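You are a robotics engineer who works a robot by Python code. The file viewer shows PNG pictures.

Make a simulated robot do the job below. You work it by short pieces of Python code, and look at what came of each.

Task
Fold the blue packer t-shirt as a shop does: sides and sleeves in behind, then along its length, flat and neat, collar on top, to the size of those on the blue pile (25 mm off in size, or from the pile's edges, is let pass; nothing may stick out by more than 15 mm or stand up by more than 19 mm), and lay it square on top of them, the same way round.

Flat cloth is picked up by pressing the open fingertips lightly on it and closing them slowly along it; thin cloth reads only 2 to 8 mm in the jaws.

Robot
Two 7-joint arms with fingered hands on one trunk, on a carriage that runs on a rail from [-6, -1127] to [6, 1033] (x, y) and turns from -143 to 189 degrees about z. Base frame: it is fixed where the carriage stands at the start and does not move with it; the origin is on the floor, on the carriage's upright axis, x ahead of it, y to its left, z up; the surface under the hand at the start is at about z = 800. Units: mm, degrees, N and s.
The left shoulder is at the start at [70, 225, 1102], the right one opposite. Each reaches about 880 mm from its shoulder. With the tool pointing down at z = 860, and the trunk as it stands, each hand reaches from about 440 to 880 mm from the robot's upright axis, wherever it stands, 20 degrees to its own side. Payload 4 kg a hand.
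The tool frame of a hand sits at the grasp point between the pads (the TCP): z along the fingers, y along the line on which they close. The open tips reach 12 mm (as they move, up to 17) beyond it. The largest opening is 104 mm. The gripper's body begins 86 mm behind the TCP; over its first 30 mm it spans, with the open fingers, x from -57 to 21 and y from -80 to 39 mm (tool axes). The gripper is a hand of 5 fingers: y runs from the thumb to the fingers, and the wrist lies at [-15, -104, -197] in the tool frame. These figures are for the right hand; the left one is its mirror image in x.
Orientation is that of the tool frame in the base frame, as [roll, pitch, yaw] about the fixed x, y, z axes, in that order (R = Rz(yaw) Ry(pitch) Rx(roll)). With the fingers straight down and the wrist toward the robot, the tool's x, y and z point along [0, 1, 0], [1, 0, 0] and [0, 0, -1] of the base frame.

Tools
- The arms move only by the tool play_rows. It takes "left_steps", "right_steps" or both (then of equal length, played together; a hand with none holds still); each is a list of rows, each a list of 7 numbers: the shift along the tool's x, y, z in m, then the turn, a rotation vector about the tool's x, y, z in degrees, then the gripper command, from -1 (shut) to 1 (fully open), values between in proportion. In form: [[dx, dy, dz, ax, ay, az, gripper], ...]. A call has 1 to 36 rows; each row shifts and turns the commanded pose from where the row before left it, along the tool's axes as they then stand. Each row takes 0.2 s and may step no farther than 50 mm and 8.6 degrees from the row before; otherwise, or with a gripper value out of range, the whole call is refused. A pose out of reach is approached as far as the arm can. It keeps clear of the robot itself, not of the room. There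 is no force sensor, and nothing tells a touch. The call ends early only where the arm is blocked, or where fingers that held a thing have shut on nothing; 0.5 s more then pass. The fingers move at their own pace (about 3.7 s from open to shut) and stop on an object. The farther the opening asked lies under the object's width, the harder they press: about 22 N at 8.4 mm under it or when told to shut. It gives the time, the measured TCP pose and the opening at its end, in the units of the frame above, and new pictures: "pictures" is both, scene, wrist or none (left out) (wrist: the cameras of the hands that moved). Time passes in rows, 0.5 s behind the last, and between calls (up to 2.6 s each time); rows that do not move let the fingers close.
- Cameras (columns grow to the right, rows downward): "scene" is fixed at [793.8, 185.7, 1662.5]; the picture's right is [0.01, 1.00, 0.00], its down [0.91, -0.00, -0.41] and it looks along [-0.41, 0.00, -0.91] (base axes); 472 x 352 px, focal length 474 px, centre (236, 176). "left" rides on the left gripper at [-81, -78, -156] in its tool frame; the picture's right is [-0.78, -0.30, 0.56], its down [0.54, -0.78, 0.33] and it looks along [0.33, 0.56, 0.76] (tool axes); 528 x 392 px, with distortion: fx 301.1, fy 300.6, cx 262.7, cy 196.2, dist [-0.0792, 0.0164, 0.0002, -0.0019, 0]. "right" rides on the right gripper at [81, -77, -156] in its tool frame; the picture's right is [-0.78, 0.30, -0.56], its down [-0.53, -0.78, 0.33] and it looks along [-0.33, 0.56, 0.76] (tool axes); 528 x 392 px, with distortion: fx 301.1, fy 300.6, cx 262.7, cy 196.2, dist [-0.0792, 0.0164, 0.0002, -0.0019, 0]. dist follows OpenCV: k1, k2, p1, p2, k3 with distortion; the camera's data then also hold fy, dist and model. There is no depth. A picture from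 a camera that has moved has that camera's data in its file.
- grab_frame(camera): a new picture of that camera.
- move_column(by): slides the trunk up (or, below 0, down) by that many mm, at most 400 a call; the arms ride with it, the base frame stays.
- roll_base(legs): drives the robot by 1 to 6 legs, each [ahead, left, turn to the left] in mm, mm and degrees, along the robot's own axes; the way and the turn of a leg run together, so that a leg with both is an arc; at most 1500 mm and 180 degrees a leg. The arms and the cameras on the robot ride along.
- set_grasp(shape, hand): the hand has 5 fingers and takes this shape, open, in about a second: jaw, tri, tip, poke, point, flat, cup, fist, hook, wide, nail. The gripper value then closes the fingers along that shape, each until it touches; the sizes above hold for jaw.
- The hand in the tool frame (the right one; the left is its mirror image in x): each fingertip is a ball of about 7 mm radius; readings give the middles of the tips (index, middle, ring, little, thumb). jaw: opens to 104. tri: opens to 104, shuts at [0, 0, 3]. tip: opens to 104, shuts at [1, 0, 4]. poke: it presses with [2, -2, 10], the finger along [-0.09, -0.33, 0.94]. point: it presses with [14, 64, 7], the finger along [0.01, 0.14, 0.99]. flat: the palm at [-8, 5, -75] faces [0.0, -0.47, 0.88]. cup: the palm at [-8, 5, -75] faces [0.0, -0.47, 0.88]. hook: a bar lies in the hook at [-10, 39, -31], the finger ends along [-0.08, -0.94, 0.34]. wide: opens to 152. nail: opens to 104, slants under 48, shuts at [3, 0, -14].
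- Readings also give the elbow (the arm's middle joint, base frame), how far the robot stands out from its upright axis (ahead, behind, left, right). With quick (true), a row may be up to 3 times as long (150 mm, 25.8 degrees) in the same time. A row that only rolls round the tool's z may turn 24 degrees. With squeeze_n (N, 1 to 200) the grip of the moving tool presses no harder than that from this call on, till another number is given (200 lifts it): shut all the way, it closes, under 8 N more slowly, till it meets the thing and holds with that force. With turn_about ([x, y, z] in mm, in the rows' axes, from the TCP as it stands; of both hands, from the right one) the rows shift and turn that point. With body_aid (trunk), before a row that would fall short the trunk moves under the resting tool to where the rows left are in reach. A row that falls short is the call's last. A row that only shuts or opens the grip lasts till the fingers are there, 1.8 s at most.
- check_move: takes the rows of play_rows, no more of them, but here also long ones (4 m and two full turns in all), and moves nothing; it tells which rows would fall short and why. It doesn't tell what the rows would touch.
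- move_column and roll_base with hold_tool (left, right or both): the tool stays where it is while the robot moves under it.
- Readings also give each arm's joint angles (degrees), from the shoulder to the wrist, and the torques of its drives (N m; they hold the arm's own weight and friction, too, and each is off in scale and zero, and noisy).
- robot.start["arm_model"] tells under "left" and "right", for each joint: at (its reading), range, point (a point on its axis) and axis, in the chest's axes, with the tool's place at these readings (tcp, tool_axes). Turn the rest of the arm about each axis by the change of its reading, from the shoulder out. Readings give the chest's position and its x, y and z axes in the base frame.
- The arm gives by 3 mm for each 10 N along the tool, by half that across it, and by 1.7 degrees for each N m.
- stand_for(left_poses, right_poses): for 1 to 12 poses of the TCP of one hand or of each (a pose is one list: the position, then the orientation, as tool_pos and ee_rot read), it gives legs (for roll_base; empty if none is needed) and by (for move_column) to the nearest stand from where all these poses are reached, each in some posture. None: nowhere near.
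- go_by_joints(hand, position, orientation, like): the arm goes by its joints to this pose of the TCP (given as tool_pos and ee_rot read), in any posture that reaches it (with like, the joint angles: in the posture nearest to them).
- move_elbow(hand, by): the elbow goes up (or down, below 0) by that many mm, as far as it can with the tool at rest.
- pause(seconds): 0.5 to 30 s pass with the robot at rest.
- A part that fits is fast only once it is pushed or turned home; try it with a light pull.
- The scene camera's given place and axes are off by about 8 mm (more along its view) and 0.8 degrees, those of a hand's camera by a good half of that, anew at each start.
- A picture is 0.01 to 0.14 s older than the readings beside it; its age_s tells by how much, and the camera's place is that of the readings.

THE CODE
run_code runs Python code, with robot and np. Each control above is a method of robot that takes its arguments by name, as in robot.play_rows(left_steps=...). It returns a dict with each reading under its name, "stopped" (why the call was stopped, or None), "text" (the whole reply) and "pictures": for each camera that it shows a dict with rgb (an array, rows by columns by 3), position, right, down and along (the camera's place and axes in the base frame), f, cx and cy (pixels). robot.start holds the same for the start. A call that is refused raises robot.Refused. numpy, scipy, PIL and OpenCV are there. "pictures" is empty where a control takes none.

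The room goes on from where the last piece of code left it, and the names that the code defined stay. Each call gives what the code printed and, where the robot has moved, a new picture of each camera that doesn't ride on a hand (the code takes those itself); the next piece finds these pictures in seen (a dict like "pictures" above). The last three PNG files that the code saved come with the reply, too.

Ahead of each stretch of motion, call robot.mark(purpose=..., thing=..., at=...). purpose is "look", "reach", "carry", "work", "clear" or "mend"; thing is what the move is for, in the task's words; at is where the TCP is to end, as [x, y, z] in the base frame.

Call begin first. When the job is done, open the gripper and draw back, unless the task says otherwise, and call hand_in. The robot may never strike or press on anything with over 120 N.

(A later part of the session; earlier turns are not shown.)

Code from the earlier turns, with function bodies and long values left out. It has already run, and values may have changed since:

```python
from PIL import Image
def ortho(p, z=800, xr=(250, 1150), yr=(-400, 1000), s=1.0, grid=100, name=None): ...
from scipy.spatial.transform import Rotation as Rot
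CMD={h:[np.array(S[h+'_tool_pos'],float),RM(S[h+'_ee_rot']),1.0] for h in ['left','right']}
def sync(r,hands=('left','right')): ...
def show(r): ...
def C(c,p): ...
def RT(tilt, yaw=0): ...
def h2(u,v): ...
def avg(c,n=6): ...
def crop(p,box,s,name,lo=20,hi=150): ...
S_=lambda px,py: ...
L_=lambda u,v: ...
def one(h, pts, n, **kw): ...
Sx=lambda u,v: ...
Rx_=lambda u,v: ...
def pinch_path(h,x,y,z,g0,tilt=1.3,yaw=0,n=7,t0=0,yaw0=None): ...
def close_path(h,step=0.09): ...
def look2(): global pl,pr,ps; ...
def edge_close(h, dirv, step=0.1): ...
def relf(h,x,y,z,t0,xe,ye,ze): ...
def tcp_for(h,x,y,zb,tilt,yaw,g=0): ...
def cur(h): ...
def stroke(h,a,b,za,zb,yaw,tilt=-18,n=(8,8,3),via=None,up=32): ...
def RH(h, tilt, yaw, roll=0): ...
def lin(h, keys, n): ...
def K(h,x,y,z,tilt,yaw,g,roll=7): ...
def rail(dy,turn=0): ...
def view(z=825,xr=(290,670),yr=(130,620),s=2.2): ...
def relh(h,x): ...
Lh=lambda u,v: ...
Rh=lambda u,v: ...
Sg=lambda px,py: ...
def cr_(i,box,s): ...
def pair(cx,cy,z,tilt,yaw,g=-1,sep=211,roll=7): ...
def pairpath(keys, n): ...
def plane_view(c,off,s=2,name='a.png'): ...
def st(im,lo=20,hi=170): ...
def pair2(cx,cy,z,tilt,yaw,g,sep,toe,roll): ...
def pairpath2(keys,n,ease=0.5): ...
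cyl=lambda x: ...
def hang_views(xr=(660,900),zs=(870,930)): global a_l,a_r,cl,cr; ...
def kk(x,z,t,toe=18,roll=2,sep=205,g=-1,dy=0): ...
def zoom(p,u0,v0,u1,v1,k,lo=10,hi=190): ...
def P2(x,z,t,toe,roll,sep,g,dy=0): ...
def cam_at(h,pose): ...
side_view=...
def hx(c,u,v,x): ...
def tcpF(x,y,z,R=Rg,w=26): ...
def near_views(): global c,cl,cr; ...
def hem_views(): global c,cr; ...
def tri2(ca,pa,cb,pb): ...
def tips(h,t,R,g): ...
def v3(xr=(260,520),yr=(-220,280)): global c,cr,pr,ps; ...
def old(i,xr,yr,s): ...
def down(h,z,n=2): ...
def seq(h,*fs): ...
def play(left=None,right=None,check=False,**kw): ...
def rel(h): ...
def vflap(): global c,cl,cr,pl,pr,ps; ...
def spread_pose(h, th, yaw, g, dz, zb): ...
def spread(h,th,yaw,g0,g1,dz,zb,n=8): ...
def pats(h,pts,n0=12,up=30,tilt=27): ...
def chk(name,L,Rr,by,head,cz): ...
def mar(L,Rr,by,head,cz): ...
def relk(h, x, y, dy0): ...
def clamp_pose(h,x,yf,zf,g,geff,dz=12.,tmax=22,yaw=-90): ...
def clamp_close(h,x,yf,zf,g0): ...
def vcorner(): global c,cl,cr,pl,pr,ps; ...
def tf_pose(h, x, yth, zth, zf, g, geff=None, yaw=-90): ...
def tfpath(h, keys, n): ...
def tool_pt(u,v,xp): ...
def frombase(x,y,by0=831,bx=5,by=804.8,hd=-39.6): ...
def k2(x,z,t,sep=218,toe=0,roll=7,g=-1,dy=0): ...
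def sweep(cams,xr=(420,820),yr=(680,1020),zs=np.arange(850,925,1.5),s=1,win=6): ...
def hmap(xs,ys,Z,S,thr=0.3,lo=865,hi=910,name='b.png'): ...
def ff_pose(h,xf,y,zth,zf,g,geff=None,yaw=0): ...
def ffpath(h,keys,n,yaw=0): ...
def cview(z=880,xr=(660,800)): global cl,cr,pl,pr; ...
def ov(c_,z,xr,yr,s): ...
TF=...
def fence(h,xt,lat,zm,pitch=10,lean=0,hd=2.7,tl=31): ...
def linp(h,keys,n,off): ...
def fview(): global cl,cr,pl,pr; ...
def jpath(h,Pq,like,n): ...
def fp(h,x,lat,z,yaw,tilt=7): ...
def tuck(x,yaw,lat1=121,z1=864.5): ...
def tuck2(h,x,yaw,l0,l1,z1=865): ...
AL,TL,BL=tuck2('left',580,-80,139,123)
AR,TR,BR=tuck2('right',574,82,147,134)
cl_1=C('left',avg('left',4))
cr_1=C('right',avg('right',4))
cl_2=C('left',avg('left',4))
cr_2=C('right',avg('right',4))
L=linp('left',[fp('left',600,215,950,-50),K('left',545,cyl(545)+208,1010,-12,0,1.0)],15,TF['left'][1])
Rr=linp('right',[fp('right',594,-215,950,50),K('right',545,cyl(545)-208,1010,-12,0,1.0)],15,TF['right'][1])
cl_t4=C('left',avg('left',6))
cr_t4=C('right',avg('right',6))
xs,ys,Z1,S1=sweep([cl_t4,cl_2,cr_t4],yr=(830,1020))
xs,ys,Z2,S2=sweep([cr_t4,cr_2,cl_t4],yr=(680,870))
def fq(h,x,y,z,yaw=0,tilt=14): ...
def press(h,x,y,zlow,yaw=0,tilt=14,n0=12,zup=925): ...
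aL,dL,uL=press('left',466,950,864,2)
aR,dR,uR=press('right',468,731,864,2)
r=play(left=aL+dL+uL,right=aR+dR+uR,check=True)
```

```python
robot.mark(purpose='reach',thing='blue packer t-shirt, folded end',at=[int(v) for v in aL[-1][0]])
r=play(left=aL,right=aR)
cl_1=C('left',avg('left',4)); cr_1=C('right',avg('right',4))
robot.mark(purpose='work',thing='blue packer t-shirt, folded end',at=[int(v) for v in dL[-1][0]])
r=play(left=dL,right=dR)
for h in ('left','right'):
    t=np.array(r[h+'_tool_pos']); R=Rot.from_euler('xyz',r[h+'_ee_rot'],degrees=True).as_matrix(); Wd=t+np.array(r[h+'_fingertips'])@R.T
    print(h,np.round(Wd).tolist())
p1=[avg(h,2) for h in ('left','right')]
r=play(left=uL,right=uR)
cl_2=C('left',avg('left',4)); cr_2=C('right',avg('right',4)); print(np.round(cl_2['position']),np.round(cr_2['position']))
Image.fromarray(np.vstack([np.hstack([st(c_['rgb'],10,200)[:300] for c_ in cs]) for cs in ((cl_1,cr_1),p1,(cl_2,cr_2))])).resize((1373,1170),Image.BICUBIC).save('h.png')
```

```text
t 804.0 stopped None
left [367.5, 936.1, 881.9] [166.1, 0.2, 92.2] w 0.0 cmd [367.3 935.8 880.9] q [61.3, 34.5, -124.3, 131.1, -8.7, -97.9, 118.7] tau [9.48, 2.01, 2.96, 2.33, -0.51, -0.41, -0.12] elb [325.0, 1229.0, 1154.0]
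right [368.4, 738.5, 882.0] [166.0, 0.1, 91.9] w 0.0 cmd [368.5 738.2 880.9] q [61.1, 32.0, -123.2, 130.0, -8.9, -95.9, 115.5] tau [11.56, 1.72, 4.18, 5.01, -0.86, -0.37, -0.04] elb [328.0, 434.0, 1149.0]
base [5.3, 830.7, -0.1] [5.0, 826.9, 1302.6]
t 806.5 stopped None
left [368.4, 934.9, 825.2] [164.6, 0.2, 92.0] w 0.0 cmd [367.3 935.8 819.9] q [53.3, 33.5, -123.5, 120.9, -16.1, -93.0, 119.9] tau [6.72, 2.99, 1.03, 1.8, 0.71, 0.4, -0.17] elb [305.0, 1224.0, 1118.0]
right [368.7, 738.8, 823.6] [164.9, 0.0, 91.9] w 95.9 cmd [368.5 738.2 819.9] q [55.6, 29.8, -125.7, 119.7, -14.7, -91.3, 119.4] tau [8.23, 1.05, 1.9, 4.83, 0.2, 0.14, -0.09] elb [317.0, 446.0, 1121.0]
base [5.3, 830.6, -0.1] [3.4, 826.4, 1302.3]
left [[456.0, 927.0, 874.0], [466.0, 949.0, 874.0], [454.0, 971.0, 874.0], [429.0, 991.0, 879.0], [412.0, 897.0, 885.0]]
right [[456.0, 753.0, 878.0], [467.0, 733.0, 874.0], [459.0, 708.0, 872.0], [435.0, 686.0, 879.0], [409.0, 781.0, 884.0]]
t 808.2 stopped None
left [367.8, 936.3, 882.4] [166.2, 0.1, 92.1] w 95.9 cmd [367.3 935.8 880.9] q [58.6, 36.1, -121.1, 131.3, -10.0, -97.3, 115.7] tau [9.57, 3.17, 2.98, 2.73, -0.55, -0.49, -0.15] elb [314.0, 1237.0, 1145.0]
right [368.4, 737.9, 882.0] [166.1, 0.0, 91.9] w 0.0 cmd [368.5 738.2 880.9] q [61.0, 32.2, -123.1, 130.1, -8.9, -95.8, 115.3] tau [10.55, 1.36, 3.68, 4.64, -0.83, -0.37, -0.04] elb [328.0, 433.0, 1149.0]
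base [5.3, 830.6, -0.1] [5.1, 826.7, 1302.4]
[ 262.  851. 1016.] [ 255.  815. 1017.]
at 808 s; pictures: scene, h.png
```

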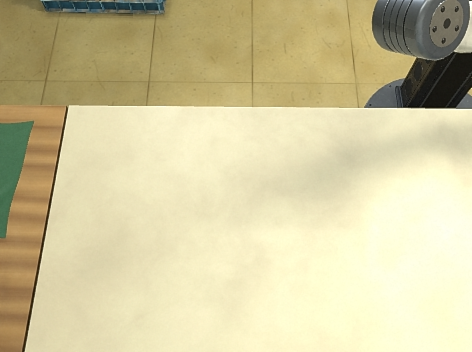

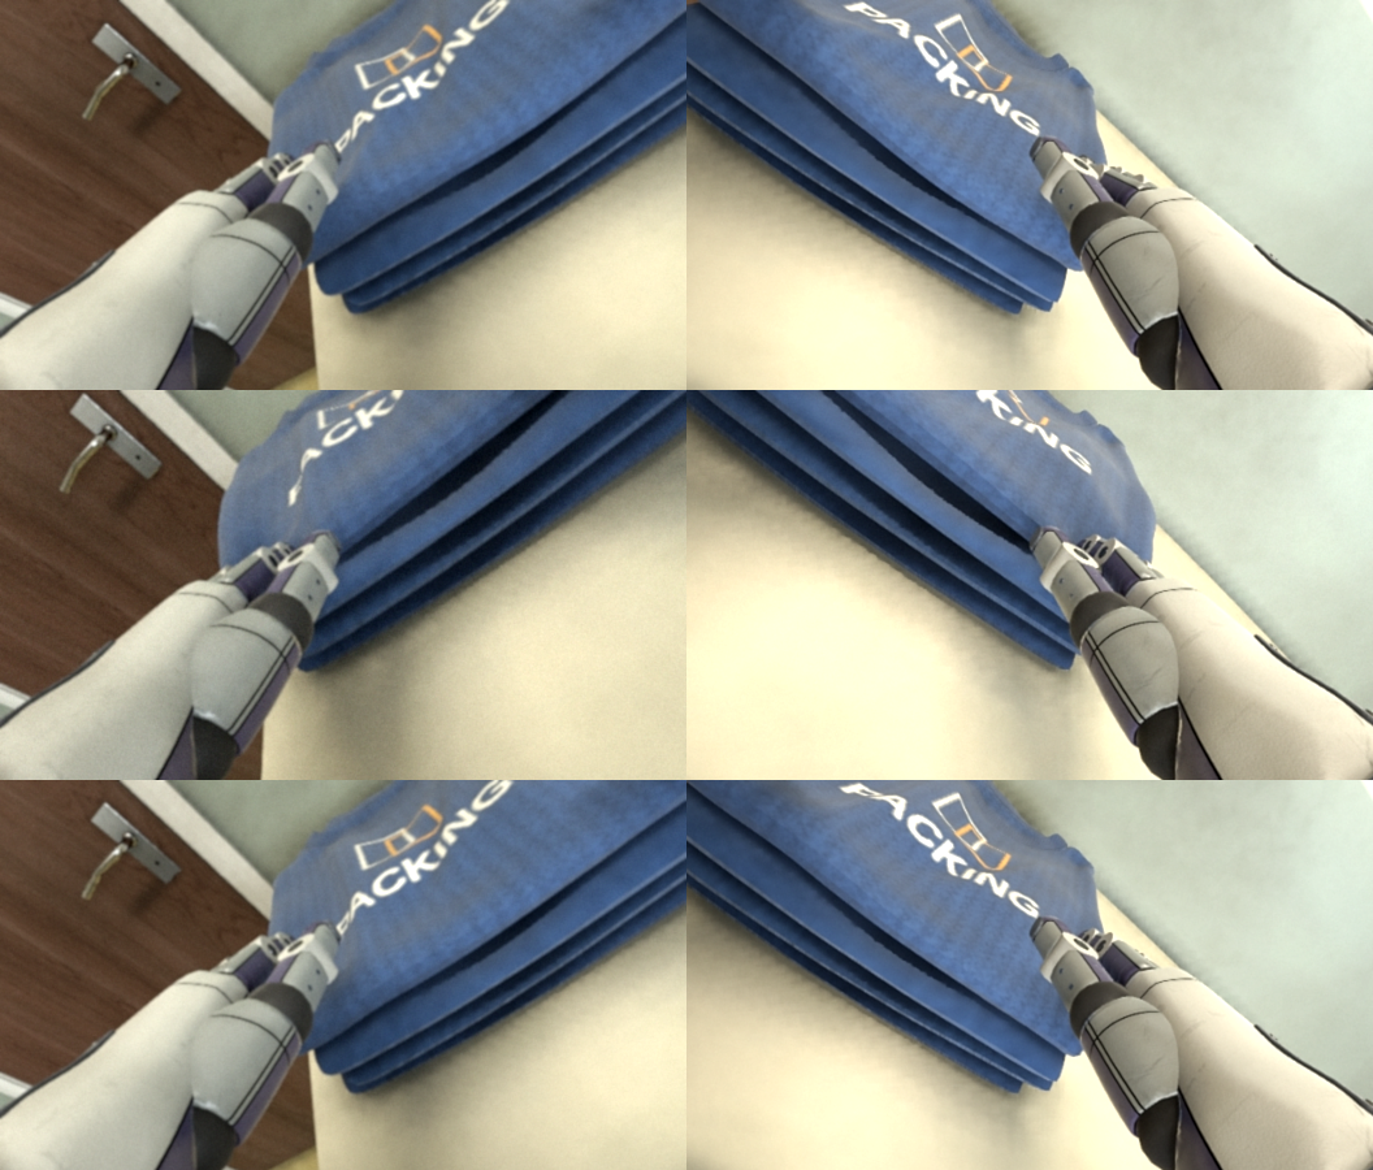

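```python
aR,dR,uR=press('right',552,772,866,2,tilt=23,n0=10,zup=928)
Lp,Rp=pair2(*k2(505,1020,-18,g=1,sep=320))
Lrows=lin('left',[K('left',420,cyl(420)+150,960,0,2,1.0,roll=4),Lp],len(aR)+4); Lrows+=[Lrows[-1]]*(len(aR+dR+uR)-len(Lrows))
r=play(left=Lrows,right=aR+dR+uR,check=True); print(r['text'][:30])
if r['text'].startswith('every'):
    robot.mark(purpose='work',thing='blue packer t-shirt, top',at=[int(v) for v in dR[-1][0]])
    r=play(left=Lrows,right=aR+dR+uR)
    robot.mark(purpose='clear',thing='blue packer t-shirt',at=[512,683,1020])
    r=play(right=lin('right',[Rp],11))
    cl_b=C('left',avg('left',6)); cr_b=C('right',avg('right',6)); print(np.round(cl_b['position']),np.round(cr_b['position']))
    Image.fromarray(np.hstack([ov(c_,872,(410,810),yr,2.7) for c_,yr in ((cr_b,(670,880)),(cl_b,(830,1040)))])).save('a.png')
    Image.fromarray(np.hstack([st(cl_b['rgb'],10,200),st(cr_b['rgb'],10,200)])).resize((1584,588),Image.BICUBIC).save('h.png')
else: print(r['text'][:700])
```

```text
every row is in reach
left fingertips at the last pose, as now bent (base frame): [[597.0, 995.0, 1016.0], [604.0, 1017.0, 1005.0], [593.0, 1039.0, 1006.0], [578.0, 1061.0, 1025.0], [568.0, 970.0, 1053.0]]
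right fingertips at the last pose, as now bent (base frame): [[539.0, 793.0, 930.0], [551.0, 773.0, 928.0], [543.0, 749.0, 929.0], [517.0, 726.0, 932.0], [492.0, 821.0, 934.0]]
every row is in reach
left fin
t 813.5 stopped None
left [498.0, 1002.7, 1021.1] [-162.0, 7.1, 92.6] w 95.9 cmd [ 497.5 1002.1 1020. ] q [92.2, 53.2, -104.7, 115.2, 69.8, -64.1, 71.6] tau [12.63, -0.11, 5.07, -0.19, -0.22, 0.32, -0.13] elb [296.0, 1311.0, 1307.0]
right [460.3, 779.3, 869.2] [157.1, 0.0, 92.0] w 95.9 cmd [460.6 779.5 868.9] q [62.2, 24.6, -119.8, 113.6, -10.7, -89.2, 116.0] tau [12.8, 0.13, 4.65, 3.67, -1.0, -0.5, -0.02] elb [349.0, 475.0, 1147.0]
base [5.3, 830.6, -0.1] [5.0, 826.6, 1303.0]
t 816.2 stopped None
left [498.1, 1002.8, 1021.0] [-162.0, 7.1, 92.6] w 95.9 cmd [ 497.5 1002.1 1020. ] q [92.5, 53.3, -104.5, 115.3, 70.1, -64.3, 71.5] tau [12.65, 0.1, 5.15, -0.31, -0.17, 0.34, -0.16] elb [296.0, 1311.0, 1305.0]
right [513.0, 682.7, 1020.0] [-161.8, -7.0, 92.9] w 95.9 cmd [ 512.5  682.5 1020. ] q [94.0, 46.1, -106.3, 110.4, 73.0, -61.9, 67.6] tau [15.64, -0.6, 6.86, 1.04, -0.42, 0.28, 0.03] elb [323.0, 369.0, 1312.0]
base [5.3, 830.7, -0.1] [5.2, 826.7, 1300.8]
[ 478.  942. 1201.] [ 488.  740. 1201.]
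at 816 s; pictures: scene, a.png, h.png
```

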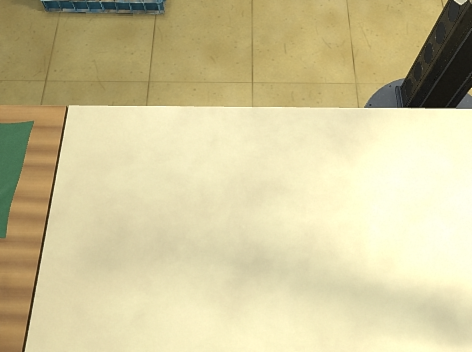

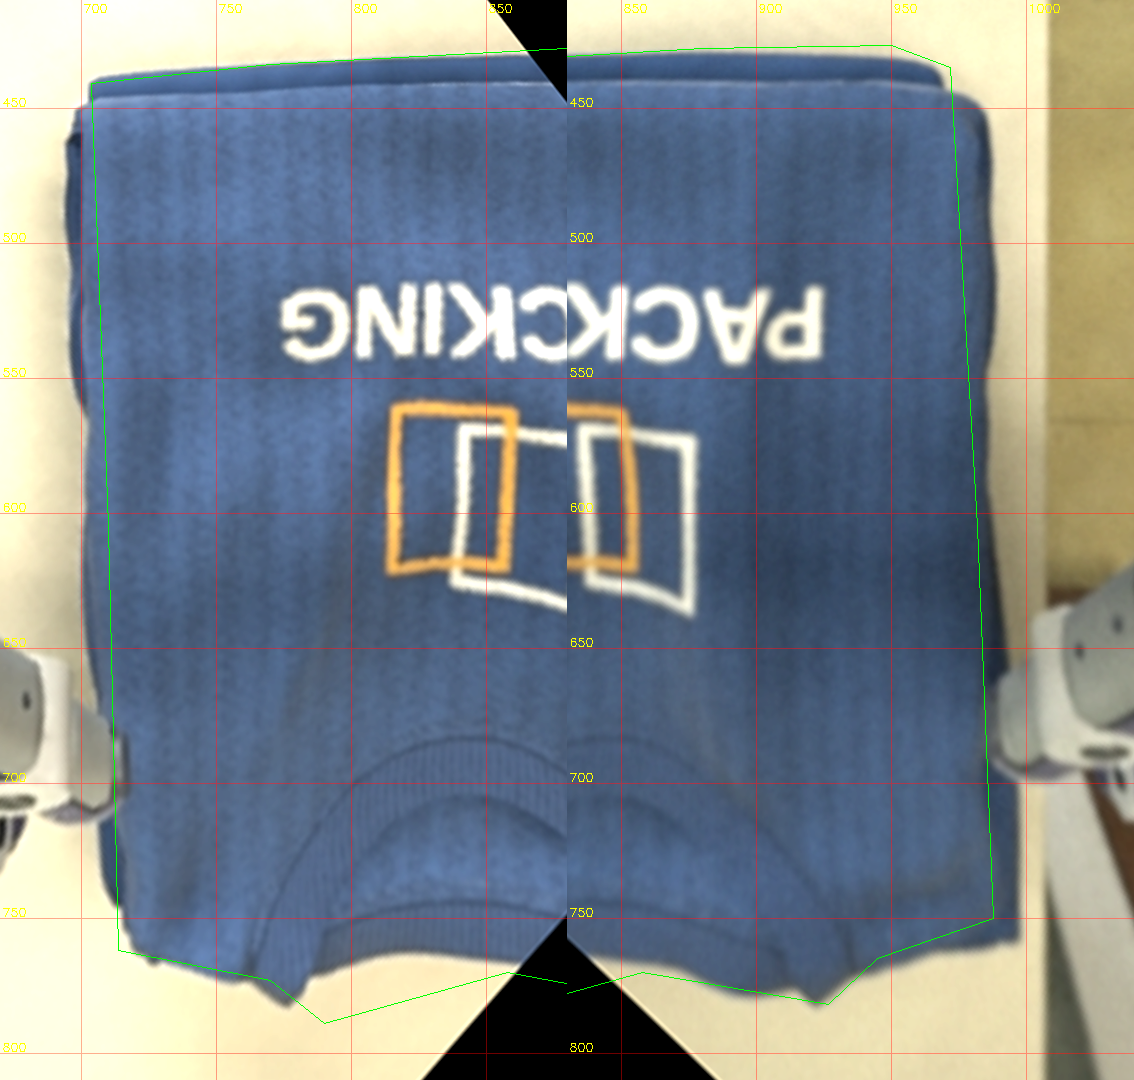

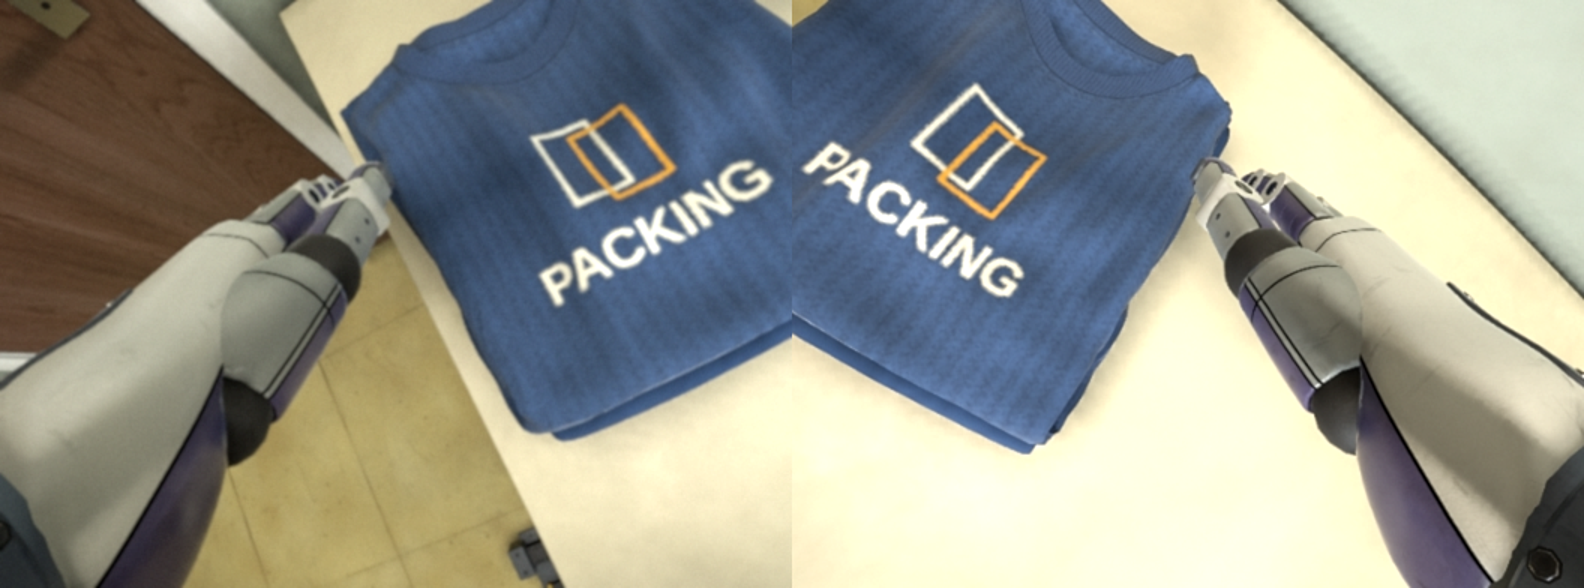

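```python
robot.mark(purpose='clear',thing='blue packer t-shirt',at=[412,1013,1075])
L,Rr=pairpath2([k2(505,1020,-18,g=1,sep=320),k2(420,1075,-5,g=1,sep=350)],9,ease=0.7)
r=play(left=L,right=Rr,check=True); print(r['text'][:30])
if r['text'].startswith('every'):
    r=play(left=L,right=Rr)
    cl_f=C('left',avg('left',10)); cr_f=C('right',avg('right',10)); print(np.round(cl_f['position']),np.round(cr_f['position']))
    xs,ys,Z1,S1=sweep([cl_b,cl_f],yr=(830,1020),zs=np.arange(850,915,1.0),win=7); hmap(xs,ys,Z1,S1,0.4,name='b1.png')
    xs,ys2,Z2,S2=sweep([cr_b,cr_f],yr=(680,870),zs=np.arange(850,915,1.0),win=7); hmap(xs,ys2,Z2,S2,0.4,name='b2.png')
    Image.fromarray(np.hstack([np.array(Image.open(n)) for n in ('b2.png','b1.png')])).save('b.png')
    xs,ys,Z,S=sweep([cl_b,cr_b,cl_f,cr_f],zs=np.arange(850,915,1.0)); hmap(xs,ys,Z,S,0.3,name='a.png')
    Image.fromarray(np.hstack([st(cl_f['rgb'],10,200),st(cr_f['rgb'],10,200)])).resize((1584,588),Image.BICUBIC).save('h.png')
else: print(r['text'][:700])
```

```text
every row is in reach
left fingertips at the last pose, as now bent (base frame): [[511.0, 1008.0, 1093.0], [519.0, 1031.0, 1084.0], [508.0, 1053.0, 1084.0], [488.0, 1075.0, 1098.0], [474.0, 982.0, 1122.0]]
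right fingertips at the last pose, as now bent (base frame): [[526.0, 678.0, 1093.0], [536.0, 656.0, 1084.0], [530.0, 633.0, 1086.0], [507.0, 610.0, 1095.0], [487.0, 700.0, 1121.0]]
every row is in reach
left fin
t 818.6 stopped None
left [412.8, 1013.7, 1075.6] [-174.9, 7.2, 92.6] w 95.9 cmd [ 411.8 1013.1 1075. ] q [96.4, 66.4, -103.3, 142.7, 54.1, -72.6, 87.9] tau [8.79, -0.28, 4.17, -0.33, -0.36, 0.25, -0.18] elb [231.0, 1354.0, 1316.0]
right [428.8, 663.3, 1074.8] [-175.2, -7.2, 92.8] w 95.9 cmd [ 428.2  663.5 1075. ] q [98.4, 60.6, -105.4, 138.7, 55.2, -68.8, 85.2] tau [11.55, -0.35, 5.22, 0.83, -0.55, 0.3, -0.06] elb [256.0, 314.1, 1325.0]
base [5.3, 830.7, -0.1] [5.3, 826.7, 1303.4]
[ 356.  950. 1246.] [ 365.  720. 1247.]
at 819 s; pictures: scene, b.png, a.png, h.png
```

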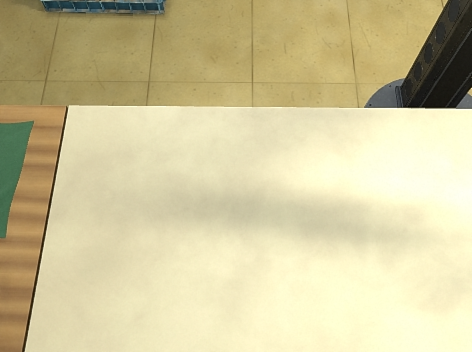

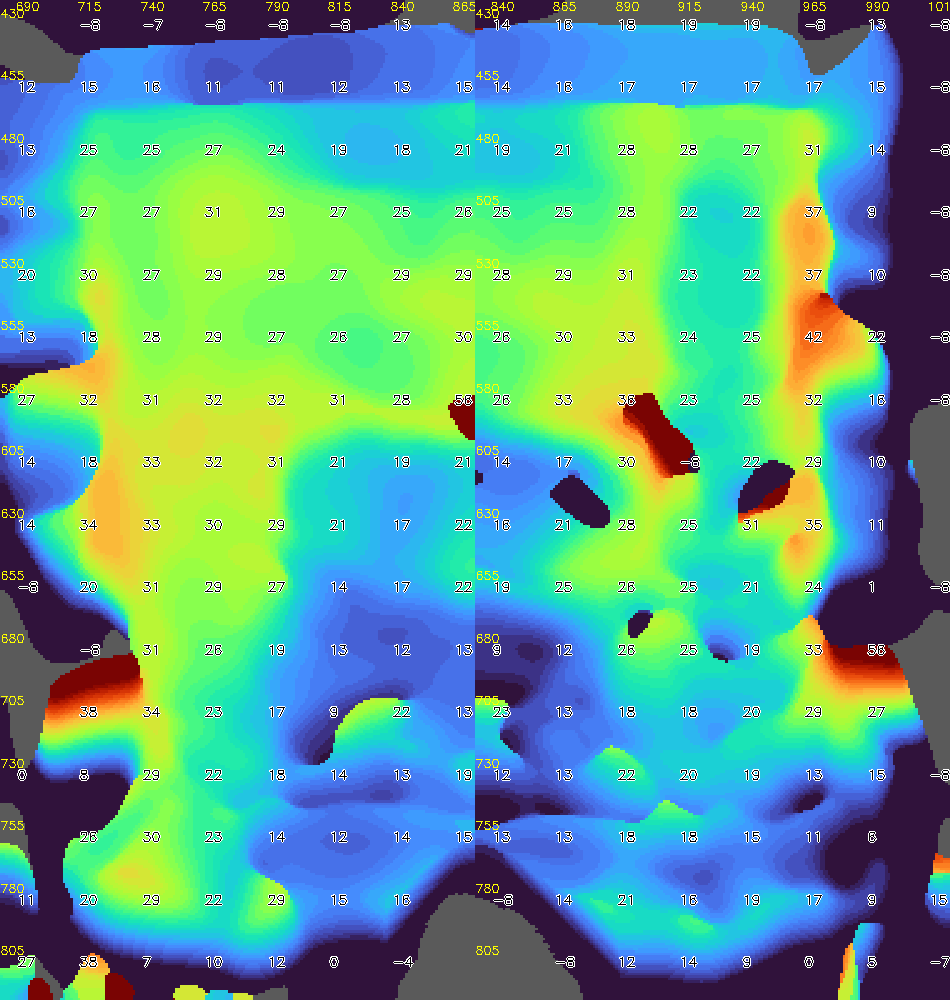

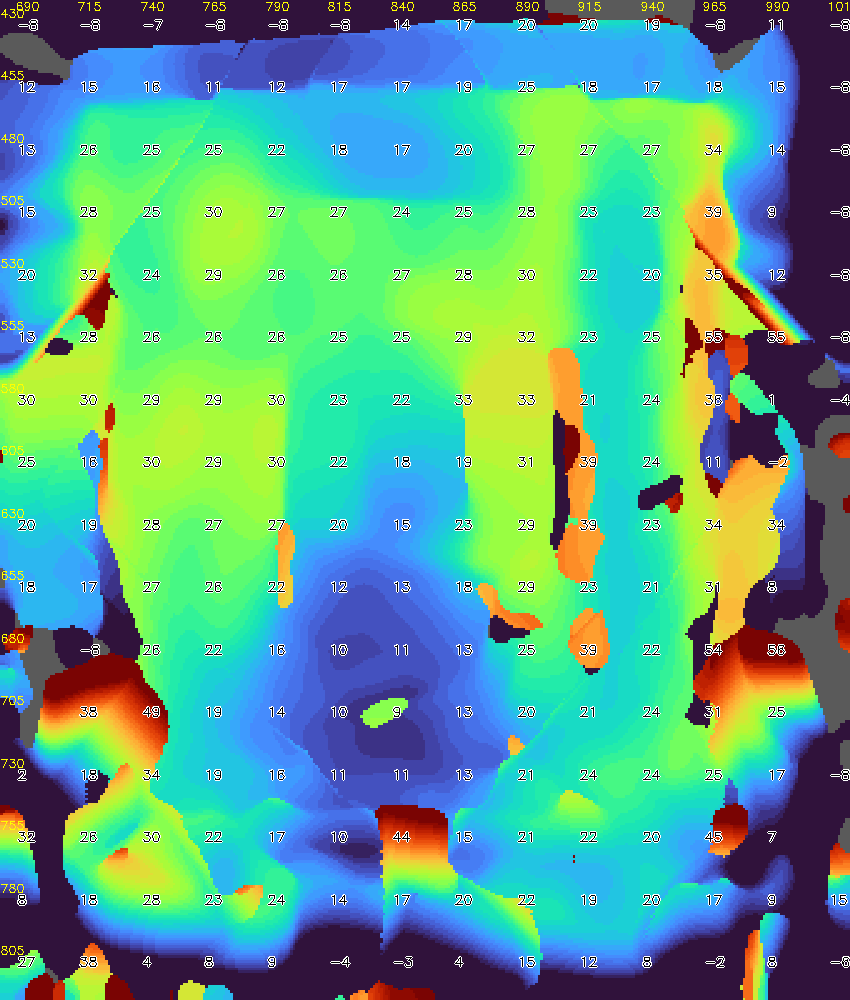

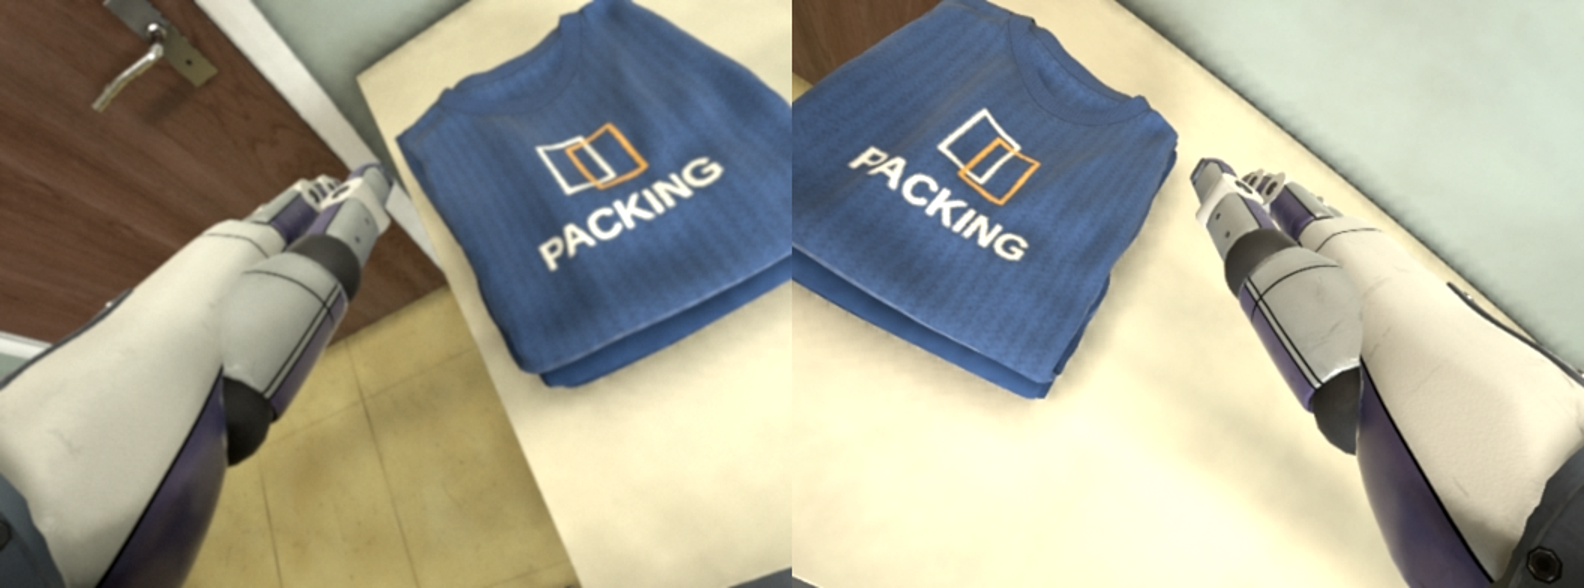

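```python
aL,dL,uL=press('left',568,954,863,2,tilt=25,n0=14,zup=925)
old=list(CMD['left']); CMD['left']=list(uL[-1]); aL2,dL2,uL2=press('left',660,958,863,2,tilt=25,n0=6,zup=925); CMD['left']=old
aR,dR,uR=press('right',665,740,864,2,tilt=25,n0=len(aL+dL+uL),zup=925)
L1=aL+dL+uL; L2=aL2+dL2+uL2; R1=aR; R2=[aR[-1]]*len(aL2)+dR+uR
r=play(left=L1,right=R1,check=True); print(r['text'][:30])
if r['text'].startswith('every'):
    robot.mark(purpose='work',thing='blue packer t-shirt, side edges',at=[int(v) for v in dL[-1][0]])
    r=play(left=L1,right=R1)
    r=play(left=L2,right=R2,check=True); print(r['text'][:30])
    if r['text'].startswith('every'):
        robot.mark(purpose='work',thing='blue packer t-shirt, side edges',at=[int(v) for v in dL2[-1][0]])
        r=play(left=L2,right=R2)
        robot.mark(purpose='clear',thing='blue packer t-shirt',at=[545,1030,1030])
        Lp,Rp=pair2(*k2(555,1030,-16,g=1,sep=375))
        r=play(left=lin('left',[Lp],11),right=lin('right',[Rp],11))
        cl_b=C('left',avg('left',10)); cr_b=C('right',avg('right',10)); print(np.round(cl_b['position']),np.round(cr_b['position']))
        Image.fromarray(np.hstack([ov(c_,870,(410,810),yr,2.7) for c_,yr in ((cr_b,(670,880)),(cl_b,(830,1040)))])).save('a.png')
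        Image.fromarray(np.hstack([st(cl_b['rgb'],10,200),st(cr_b['rgb'],10,200)])).resize((1584,588),Image.BICUBIC).save('h.png')
    else: print(r['text'][:700])
else: print(r['text'][:700])
```

```text
every row is in reach
left fingertips at the last pose, as now bent (base frame): [[557.0, 931.0, 926.0], [568.0, 954.0, 926.0], [557.0, 976.0, 924.0], [531.0, 996.0, 928.0], [512.0, 902.0, 930.0]]
right fingertips at the last pose, as now bent (base frame): [[652.0, 763.0, 926.0], [664.0, 740.0, 926.0], [656.0, 718.0, 926.0], [630.0, 696.0, 924.0], [605.0, 789.0, 929.0]]
every row is in reach
left fin
t 824.6 stopped None
left [480.0, 940.6, 864.3] [155.0, -0.1, 91.9] w 0.0 cmd [479.5 940.2 862.8] q [62.1, 34.3, -120.3, 114.6, -15.6, -86.0, 118.3] tau [11.4, 2.82, 3.53, 1.82, -0.63, -0.4, -0.13] elb [329.0, 1228.0, 1156.0]
right [575.6, 748.0, 863.0] [155.0, -0.2, 92.1] w 95.9 cmd [575.7 747.6 862.8] q [65.4, 28.0, -114.6, 98.5, -9.5, -69.7, 113.9] tau [14.66, 0.45, 5.39, 3.04, -0.98, -0.47, 0.06] elb [351.0, 457.0, 1165.0]
base [5.3, 830.7, -0.1] [5.0, 826.6, 1301.1]
every row is in reach
left fingertips at the last pose, as now bent (base frame): [[649.0, 935.0, 926.0], [660.0, 958.0, 926.0], [649.0, 980.0, 927.0], [623.0, 1000.0, 928.0], [605.0, 905.0, 931.0]]
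right fingertips at the last pose, as now bent (base frame): [[652.0, 763.0, 926.0], [664.0, 740.0, 926.0], [656.0, 718.0, 926.0], [630.0, 696.0, 923.0], [605.0, 789.0, 929.0]]
every row is in reach
left fin
t 829.1 stopped None
left [572.1, 944.4, 864.6] [155.0, -0.1, 91.9] w 0.0 cmd [571.5 944.2 862.8] q [66.7, 32.1, -116.8, 101.2, -9.2, -72.1, 116.9] tau [13.61, 2.43, 4.2, 1.08, -0.54, -0.41, -0.13] elb [346.0, 1216.0, 1176.0]
right [575.3, 748.6, 862.9] [155.0, -0.2, 92.1] w 0.0 cmd [575.7 747.6 862.8] q [65.8, 27.6, -115.4, 98.3, -9.3, -69.8, 114.5] tau [14.86, 0.99, 5.17, 2.83, -0.97, -0.49, 0.03] elb [353.0, 459.0, 1167.0]
base [5.3, 830.6, -0.1] [4.9, 826.7, 1302.2]
t 832.0 stopped None
left [547.2, 1032.3, 1031.0] [-163.9, 7.3, 92.7] w 0.0 cmd [ 546.2 1031.9 1030. ] q [100.1, 51.9, -113.1, 106.3, 76.0, -56.9, 63.9] tau [13.24, -1.71, 5.22, -0.74, -0.24, 0.36, -0.09] elb [299.0, 1307.0, 1335.0]
right [563.9, 657.3, 1030.1] [-164.1, -7.2, 92.5] w 0.0 cmd [ 563.8  657.4 1030. ] q [98.4, 44.9, -111.3, 101.4, 78.2, -56.0, 59.9] tau [15.88, -0.84, 7.09, 0.19, -0.25, 0.4, -0.13] elb [325.0, 373.0, 1333.0]
base [5.3, 830.6, -0.1] [5.0, 826.6, 1302.9]
[ 522.  971. 1210.] [ 532.  714. 1211.]
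at 832 s; pictures: scene, a.png, h.png
```

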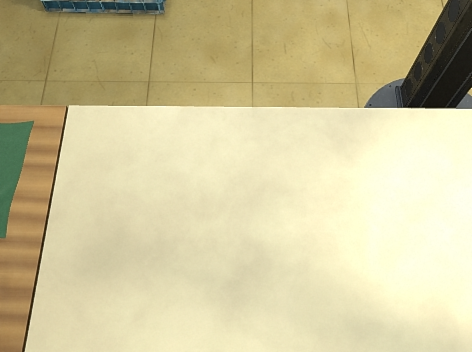

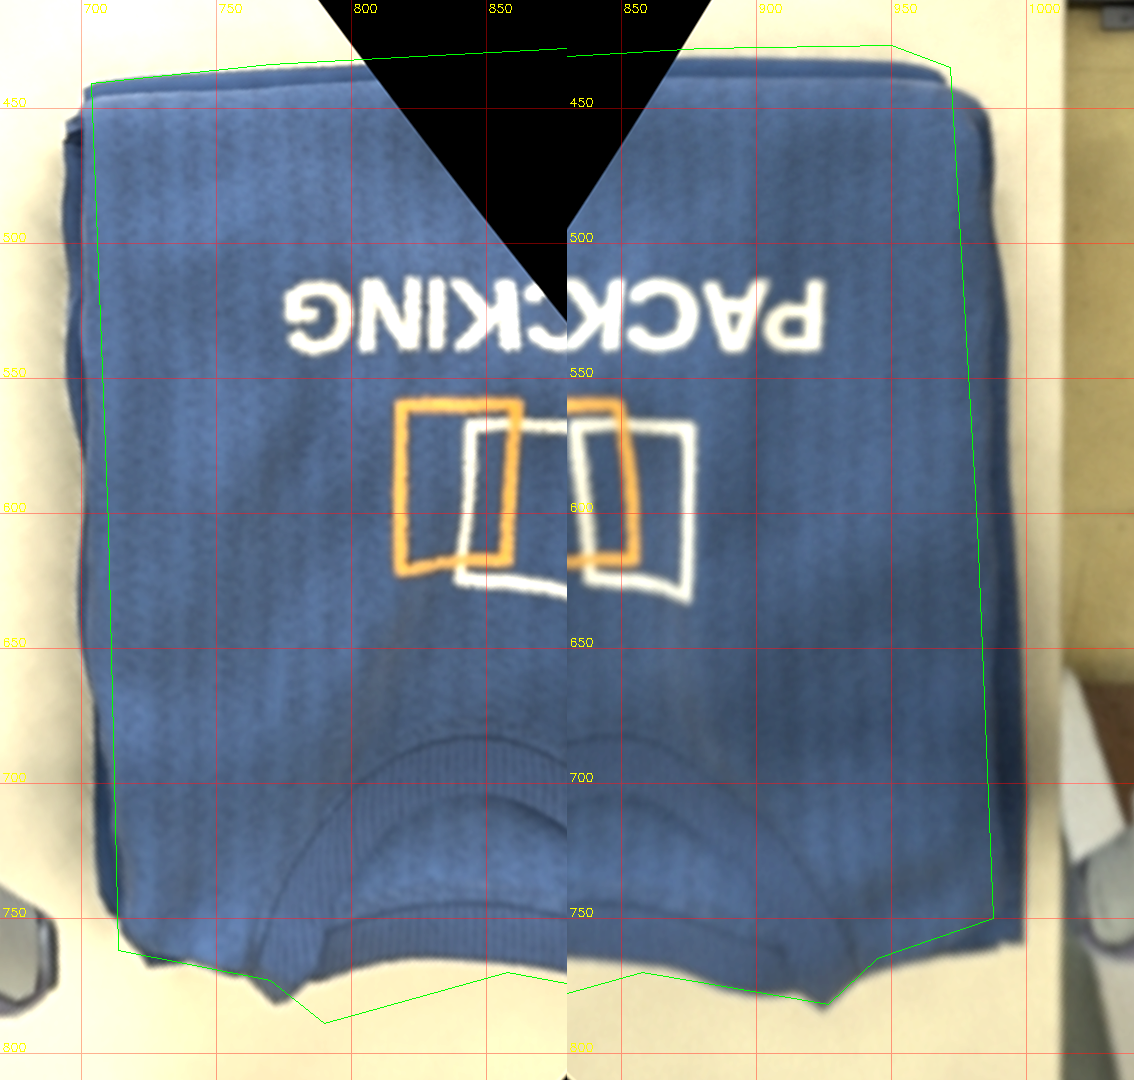

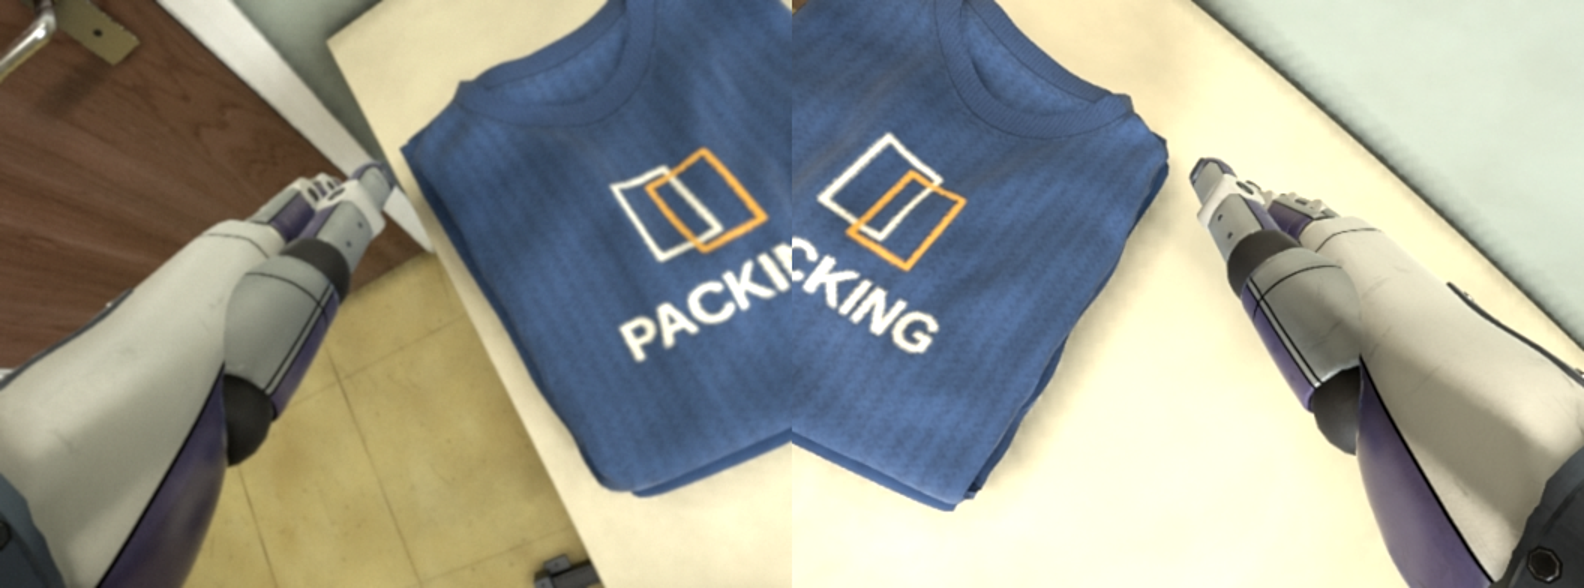

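```python
Image.fromarray(np.hstack([st(ortho(cl_b,872,(660,800),(900,1020),6,10),15,130),st(ortho(cr_b,872,(660,800),(690,810),6,10),15,170)])).save('a.png')
Image.fromarray(np.hstack([st(cl_b['rgb'],15,130)[30:190,240:400],st(cr_b['rgb'],15,170)[30:190,130:290]])).resize((1600,800),Image.BICUBIC).save('b.png')
```

```text
at 832 s; pictures: a.png, b.png
```

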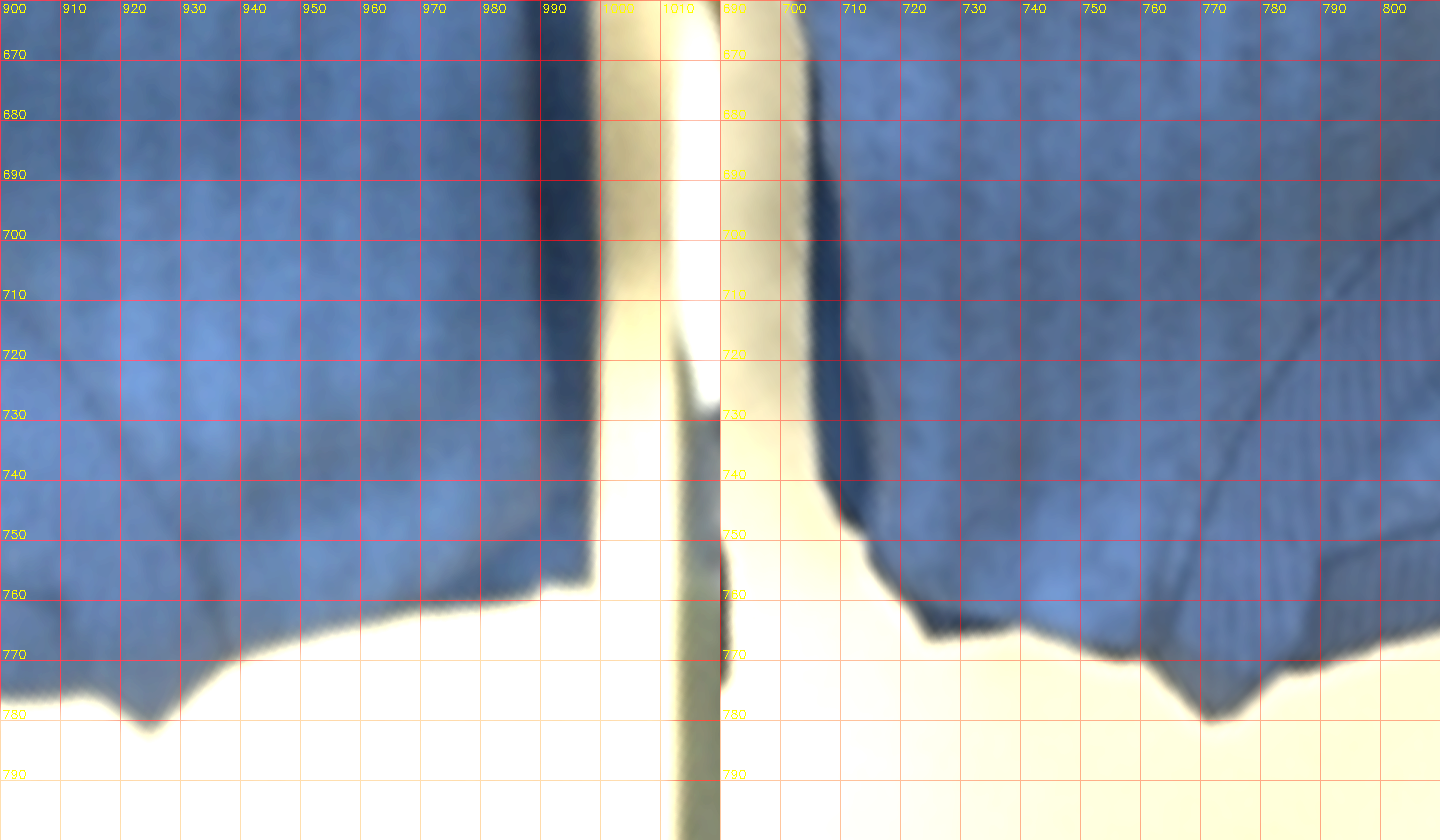

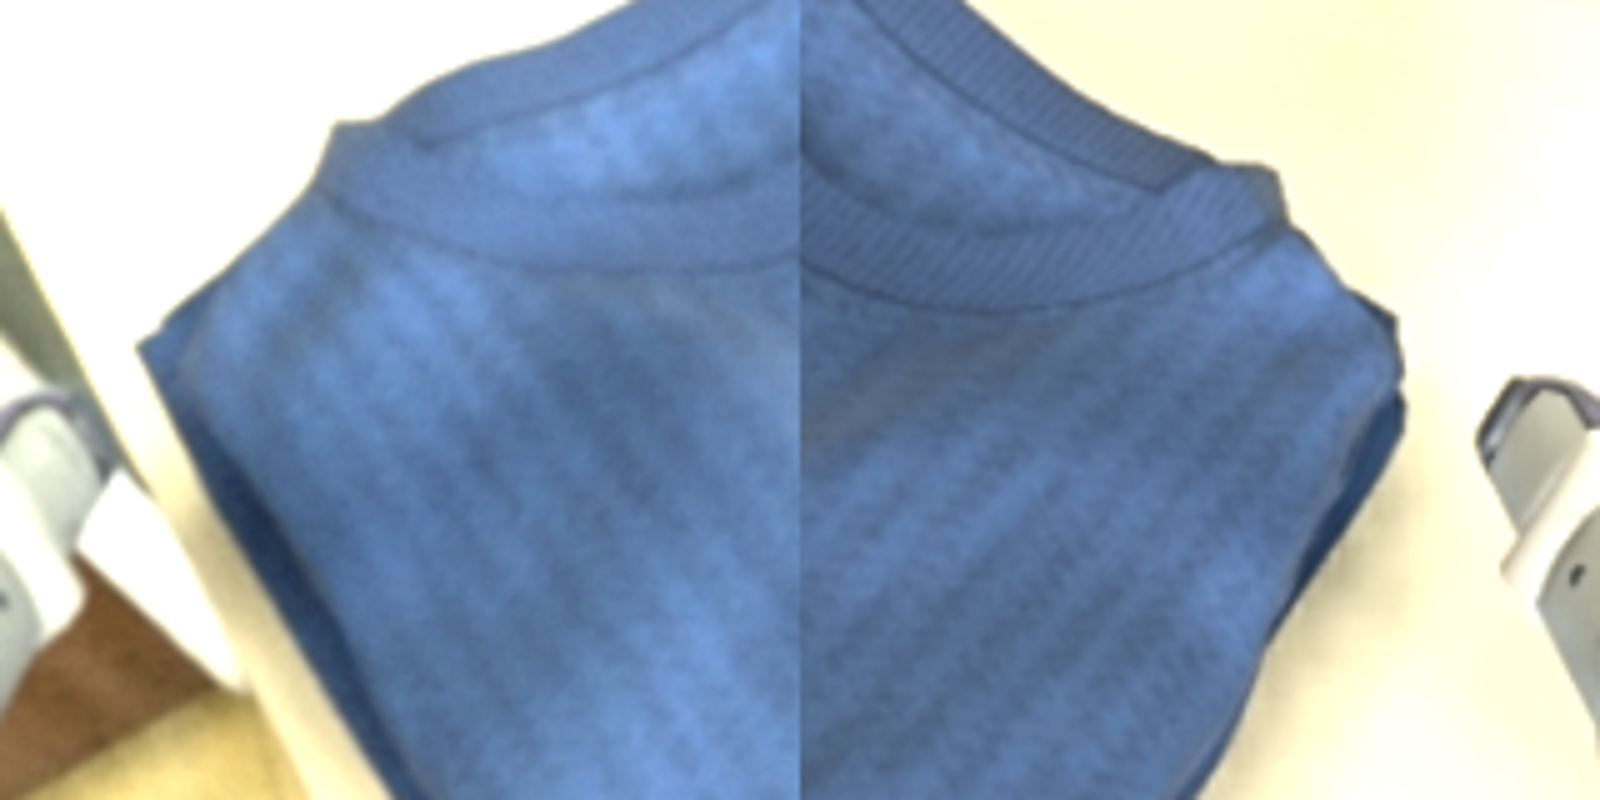

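```python
robot.mark(purpose='reach',thing='blue packer t-shirt, shoulders',at=[742,985,950])
for h in ('left','right'):
    r=robot.set_grasp(shape='jaw',hand=h); sync(r); CMD[h][2]=1.0
show(r)
Lp,Rp=pair2(*k2(750,952,-10,g=-0.4,sep=262,dy=0))
L=lin('left',[Lp],14); Rr=lin('right',[Rp],14)
r=play(left=L,right=Rr,check=True); print(r['text'][:30])
if r['text'].startswith('every'):
    r=play(left=L,right=Rr)
    cl_a=C('left',avg('left',8)); cr_a=C('right',avg('right',8)); print(np.round(cl_a['position']),np.round(cr_a['position']))
    Image.fromarray(np.hstack([st(ortho(cl_a,872,(660,800),(900,1020),6,10),15,130),st(ortho(cr_a,872,(660,800),(690,810),6,10),15,170)])).save('a.png')
    Image.fromarray(np.hstack([st(cl_a['rgb'],10,200),st(cr_a['rgb'],10,200)])).resize((1584,588),Image.BICUBIC).save('h.png')
    xs,ys,Z,S=sweep([cl_b,cr_b,cl_a,cr_a],zs=np.arange(850,915,1.0)); hmap(xs,ys,Z,S,0.3,name='b.png')
else: print(r['text'][:600])
```

```text
t 833.8 stopped None
left [547.2, 1032.2, 1031.0] [-164.0, 7.2, 92.7] w 102.1 cmd [ 547.2 1032.2 1031. ] q [100.1, 51.9, -113.1, 106.4, 76.0, -57.0, 64.0] tau [13.52, -0.82, 5.19, -0.74, -0.13, 0.39, -0.13] elb [299.0, 1307.0, 1335.0]
right [564.0, 657.5, 1029.9] [-164.2, -7.2, 92.7] w 97.5 cmd [ 564.   657.5 1029.9] q [98.4, 44.9, -111.3, 101.4, 78.0, -56.0, 59.9] tau [16.47, -0.86, 6.91, -0.03, -0.26, 0.34, -0.02] elb [326.0, 373.0, 1333.0]
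base [5.3, 830.6, -0.1] [5.1, 826.6, 1302.9]
every row is in reach
left fingertips at the last pose, as now bent (base frame): [[800.0, 980.0, 940.0], [800.0, 997.0, 937.0], [800.0, 1013.0, 939.0], [802.0, 1032.0, 955.0], [684.0, 983.0, 960.0]]
right fingertips at the last pose, as now bent (base frame): [[812.0, 733.0, 939.0], [815.0, 717.0, 936.0], [816.0, 700.0, 937.0], [818.0, 681.0, 955.0], [699.0, 721.0, 960.0]]
every row is in reach
left fin
t 837.3 stopped None
left [743.3, 985.0, 951.8] [-169.9, 7.0, 92.5] w 30.1 cmd [743.8 984.7 952. ] q [83.8, 20.9, -107.3, 50.3, 86.4, -45.3, 39.7] tau [19.22, 1.54, 3.67, -1.06, -0.08, 0.64, -0.1] elb [398.0, 1154.0, 1261.0]
right [755.8, 723.4, 951.7] [-169.8, -7.0, 92.6] w 36.1 cmd [756.2 723.  952. ] q [81.3, 10.9, -103.1, 38.4, 89.2, -47.1, 30.0] tau [22.52, 0.46, 3.16, 0.31, -0.22, 0.68, 0.06] elb [407.0, 555.0, 1246.0]
base [5.3, 830.7, -0.1] [5.2, 826.8, 1302.2]
[ 700.  922. 1127.] [ 707.  781. 1128.]
at 837 s; pictures: scene, a.png, h.png, b.png
```

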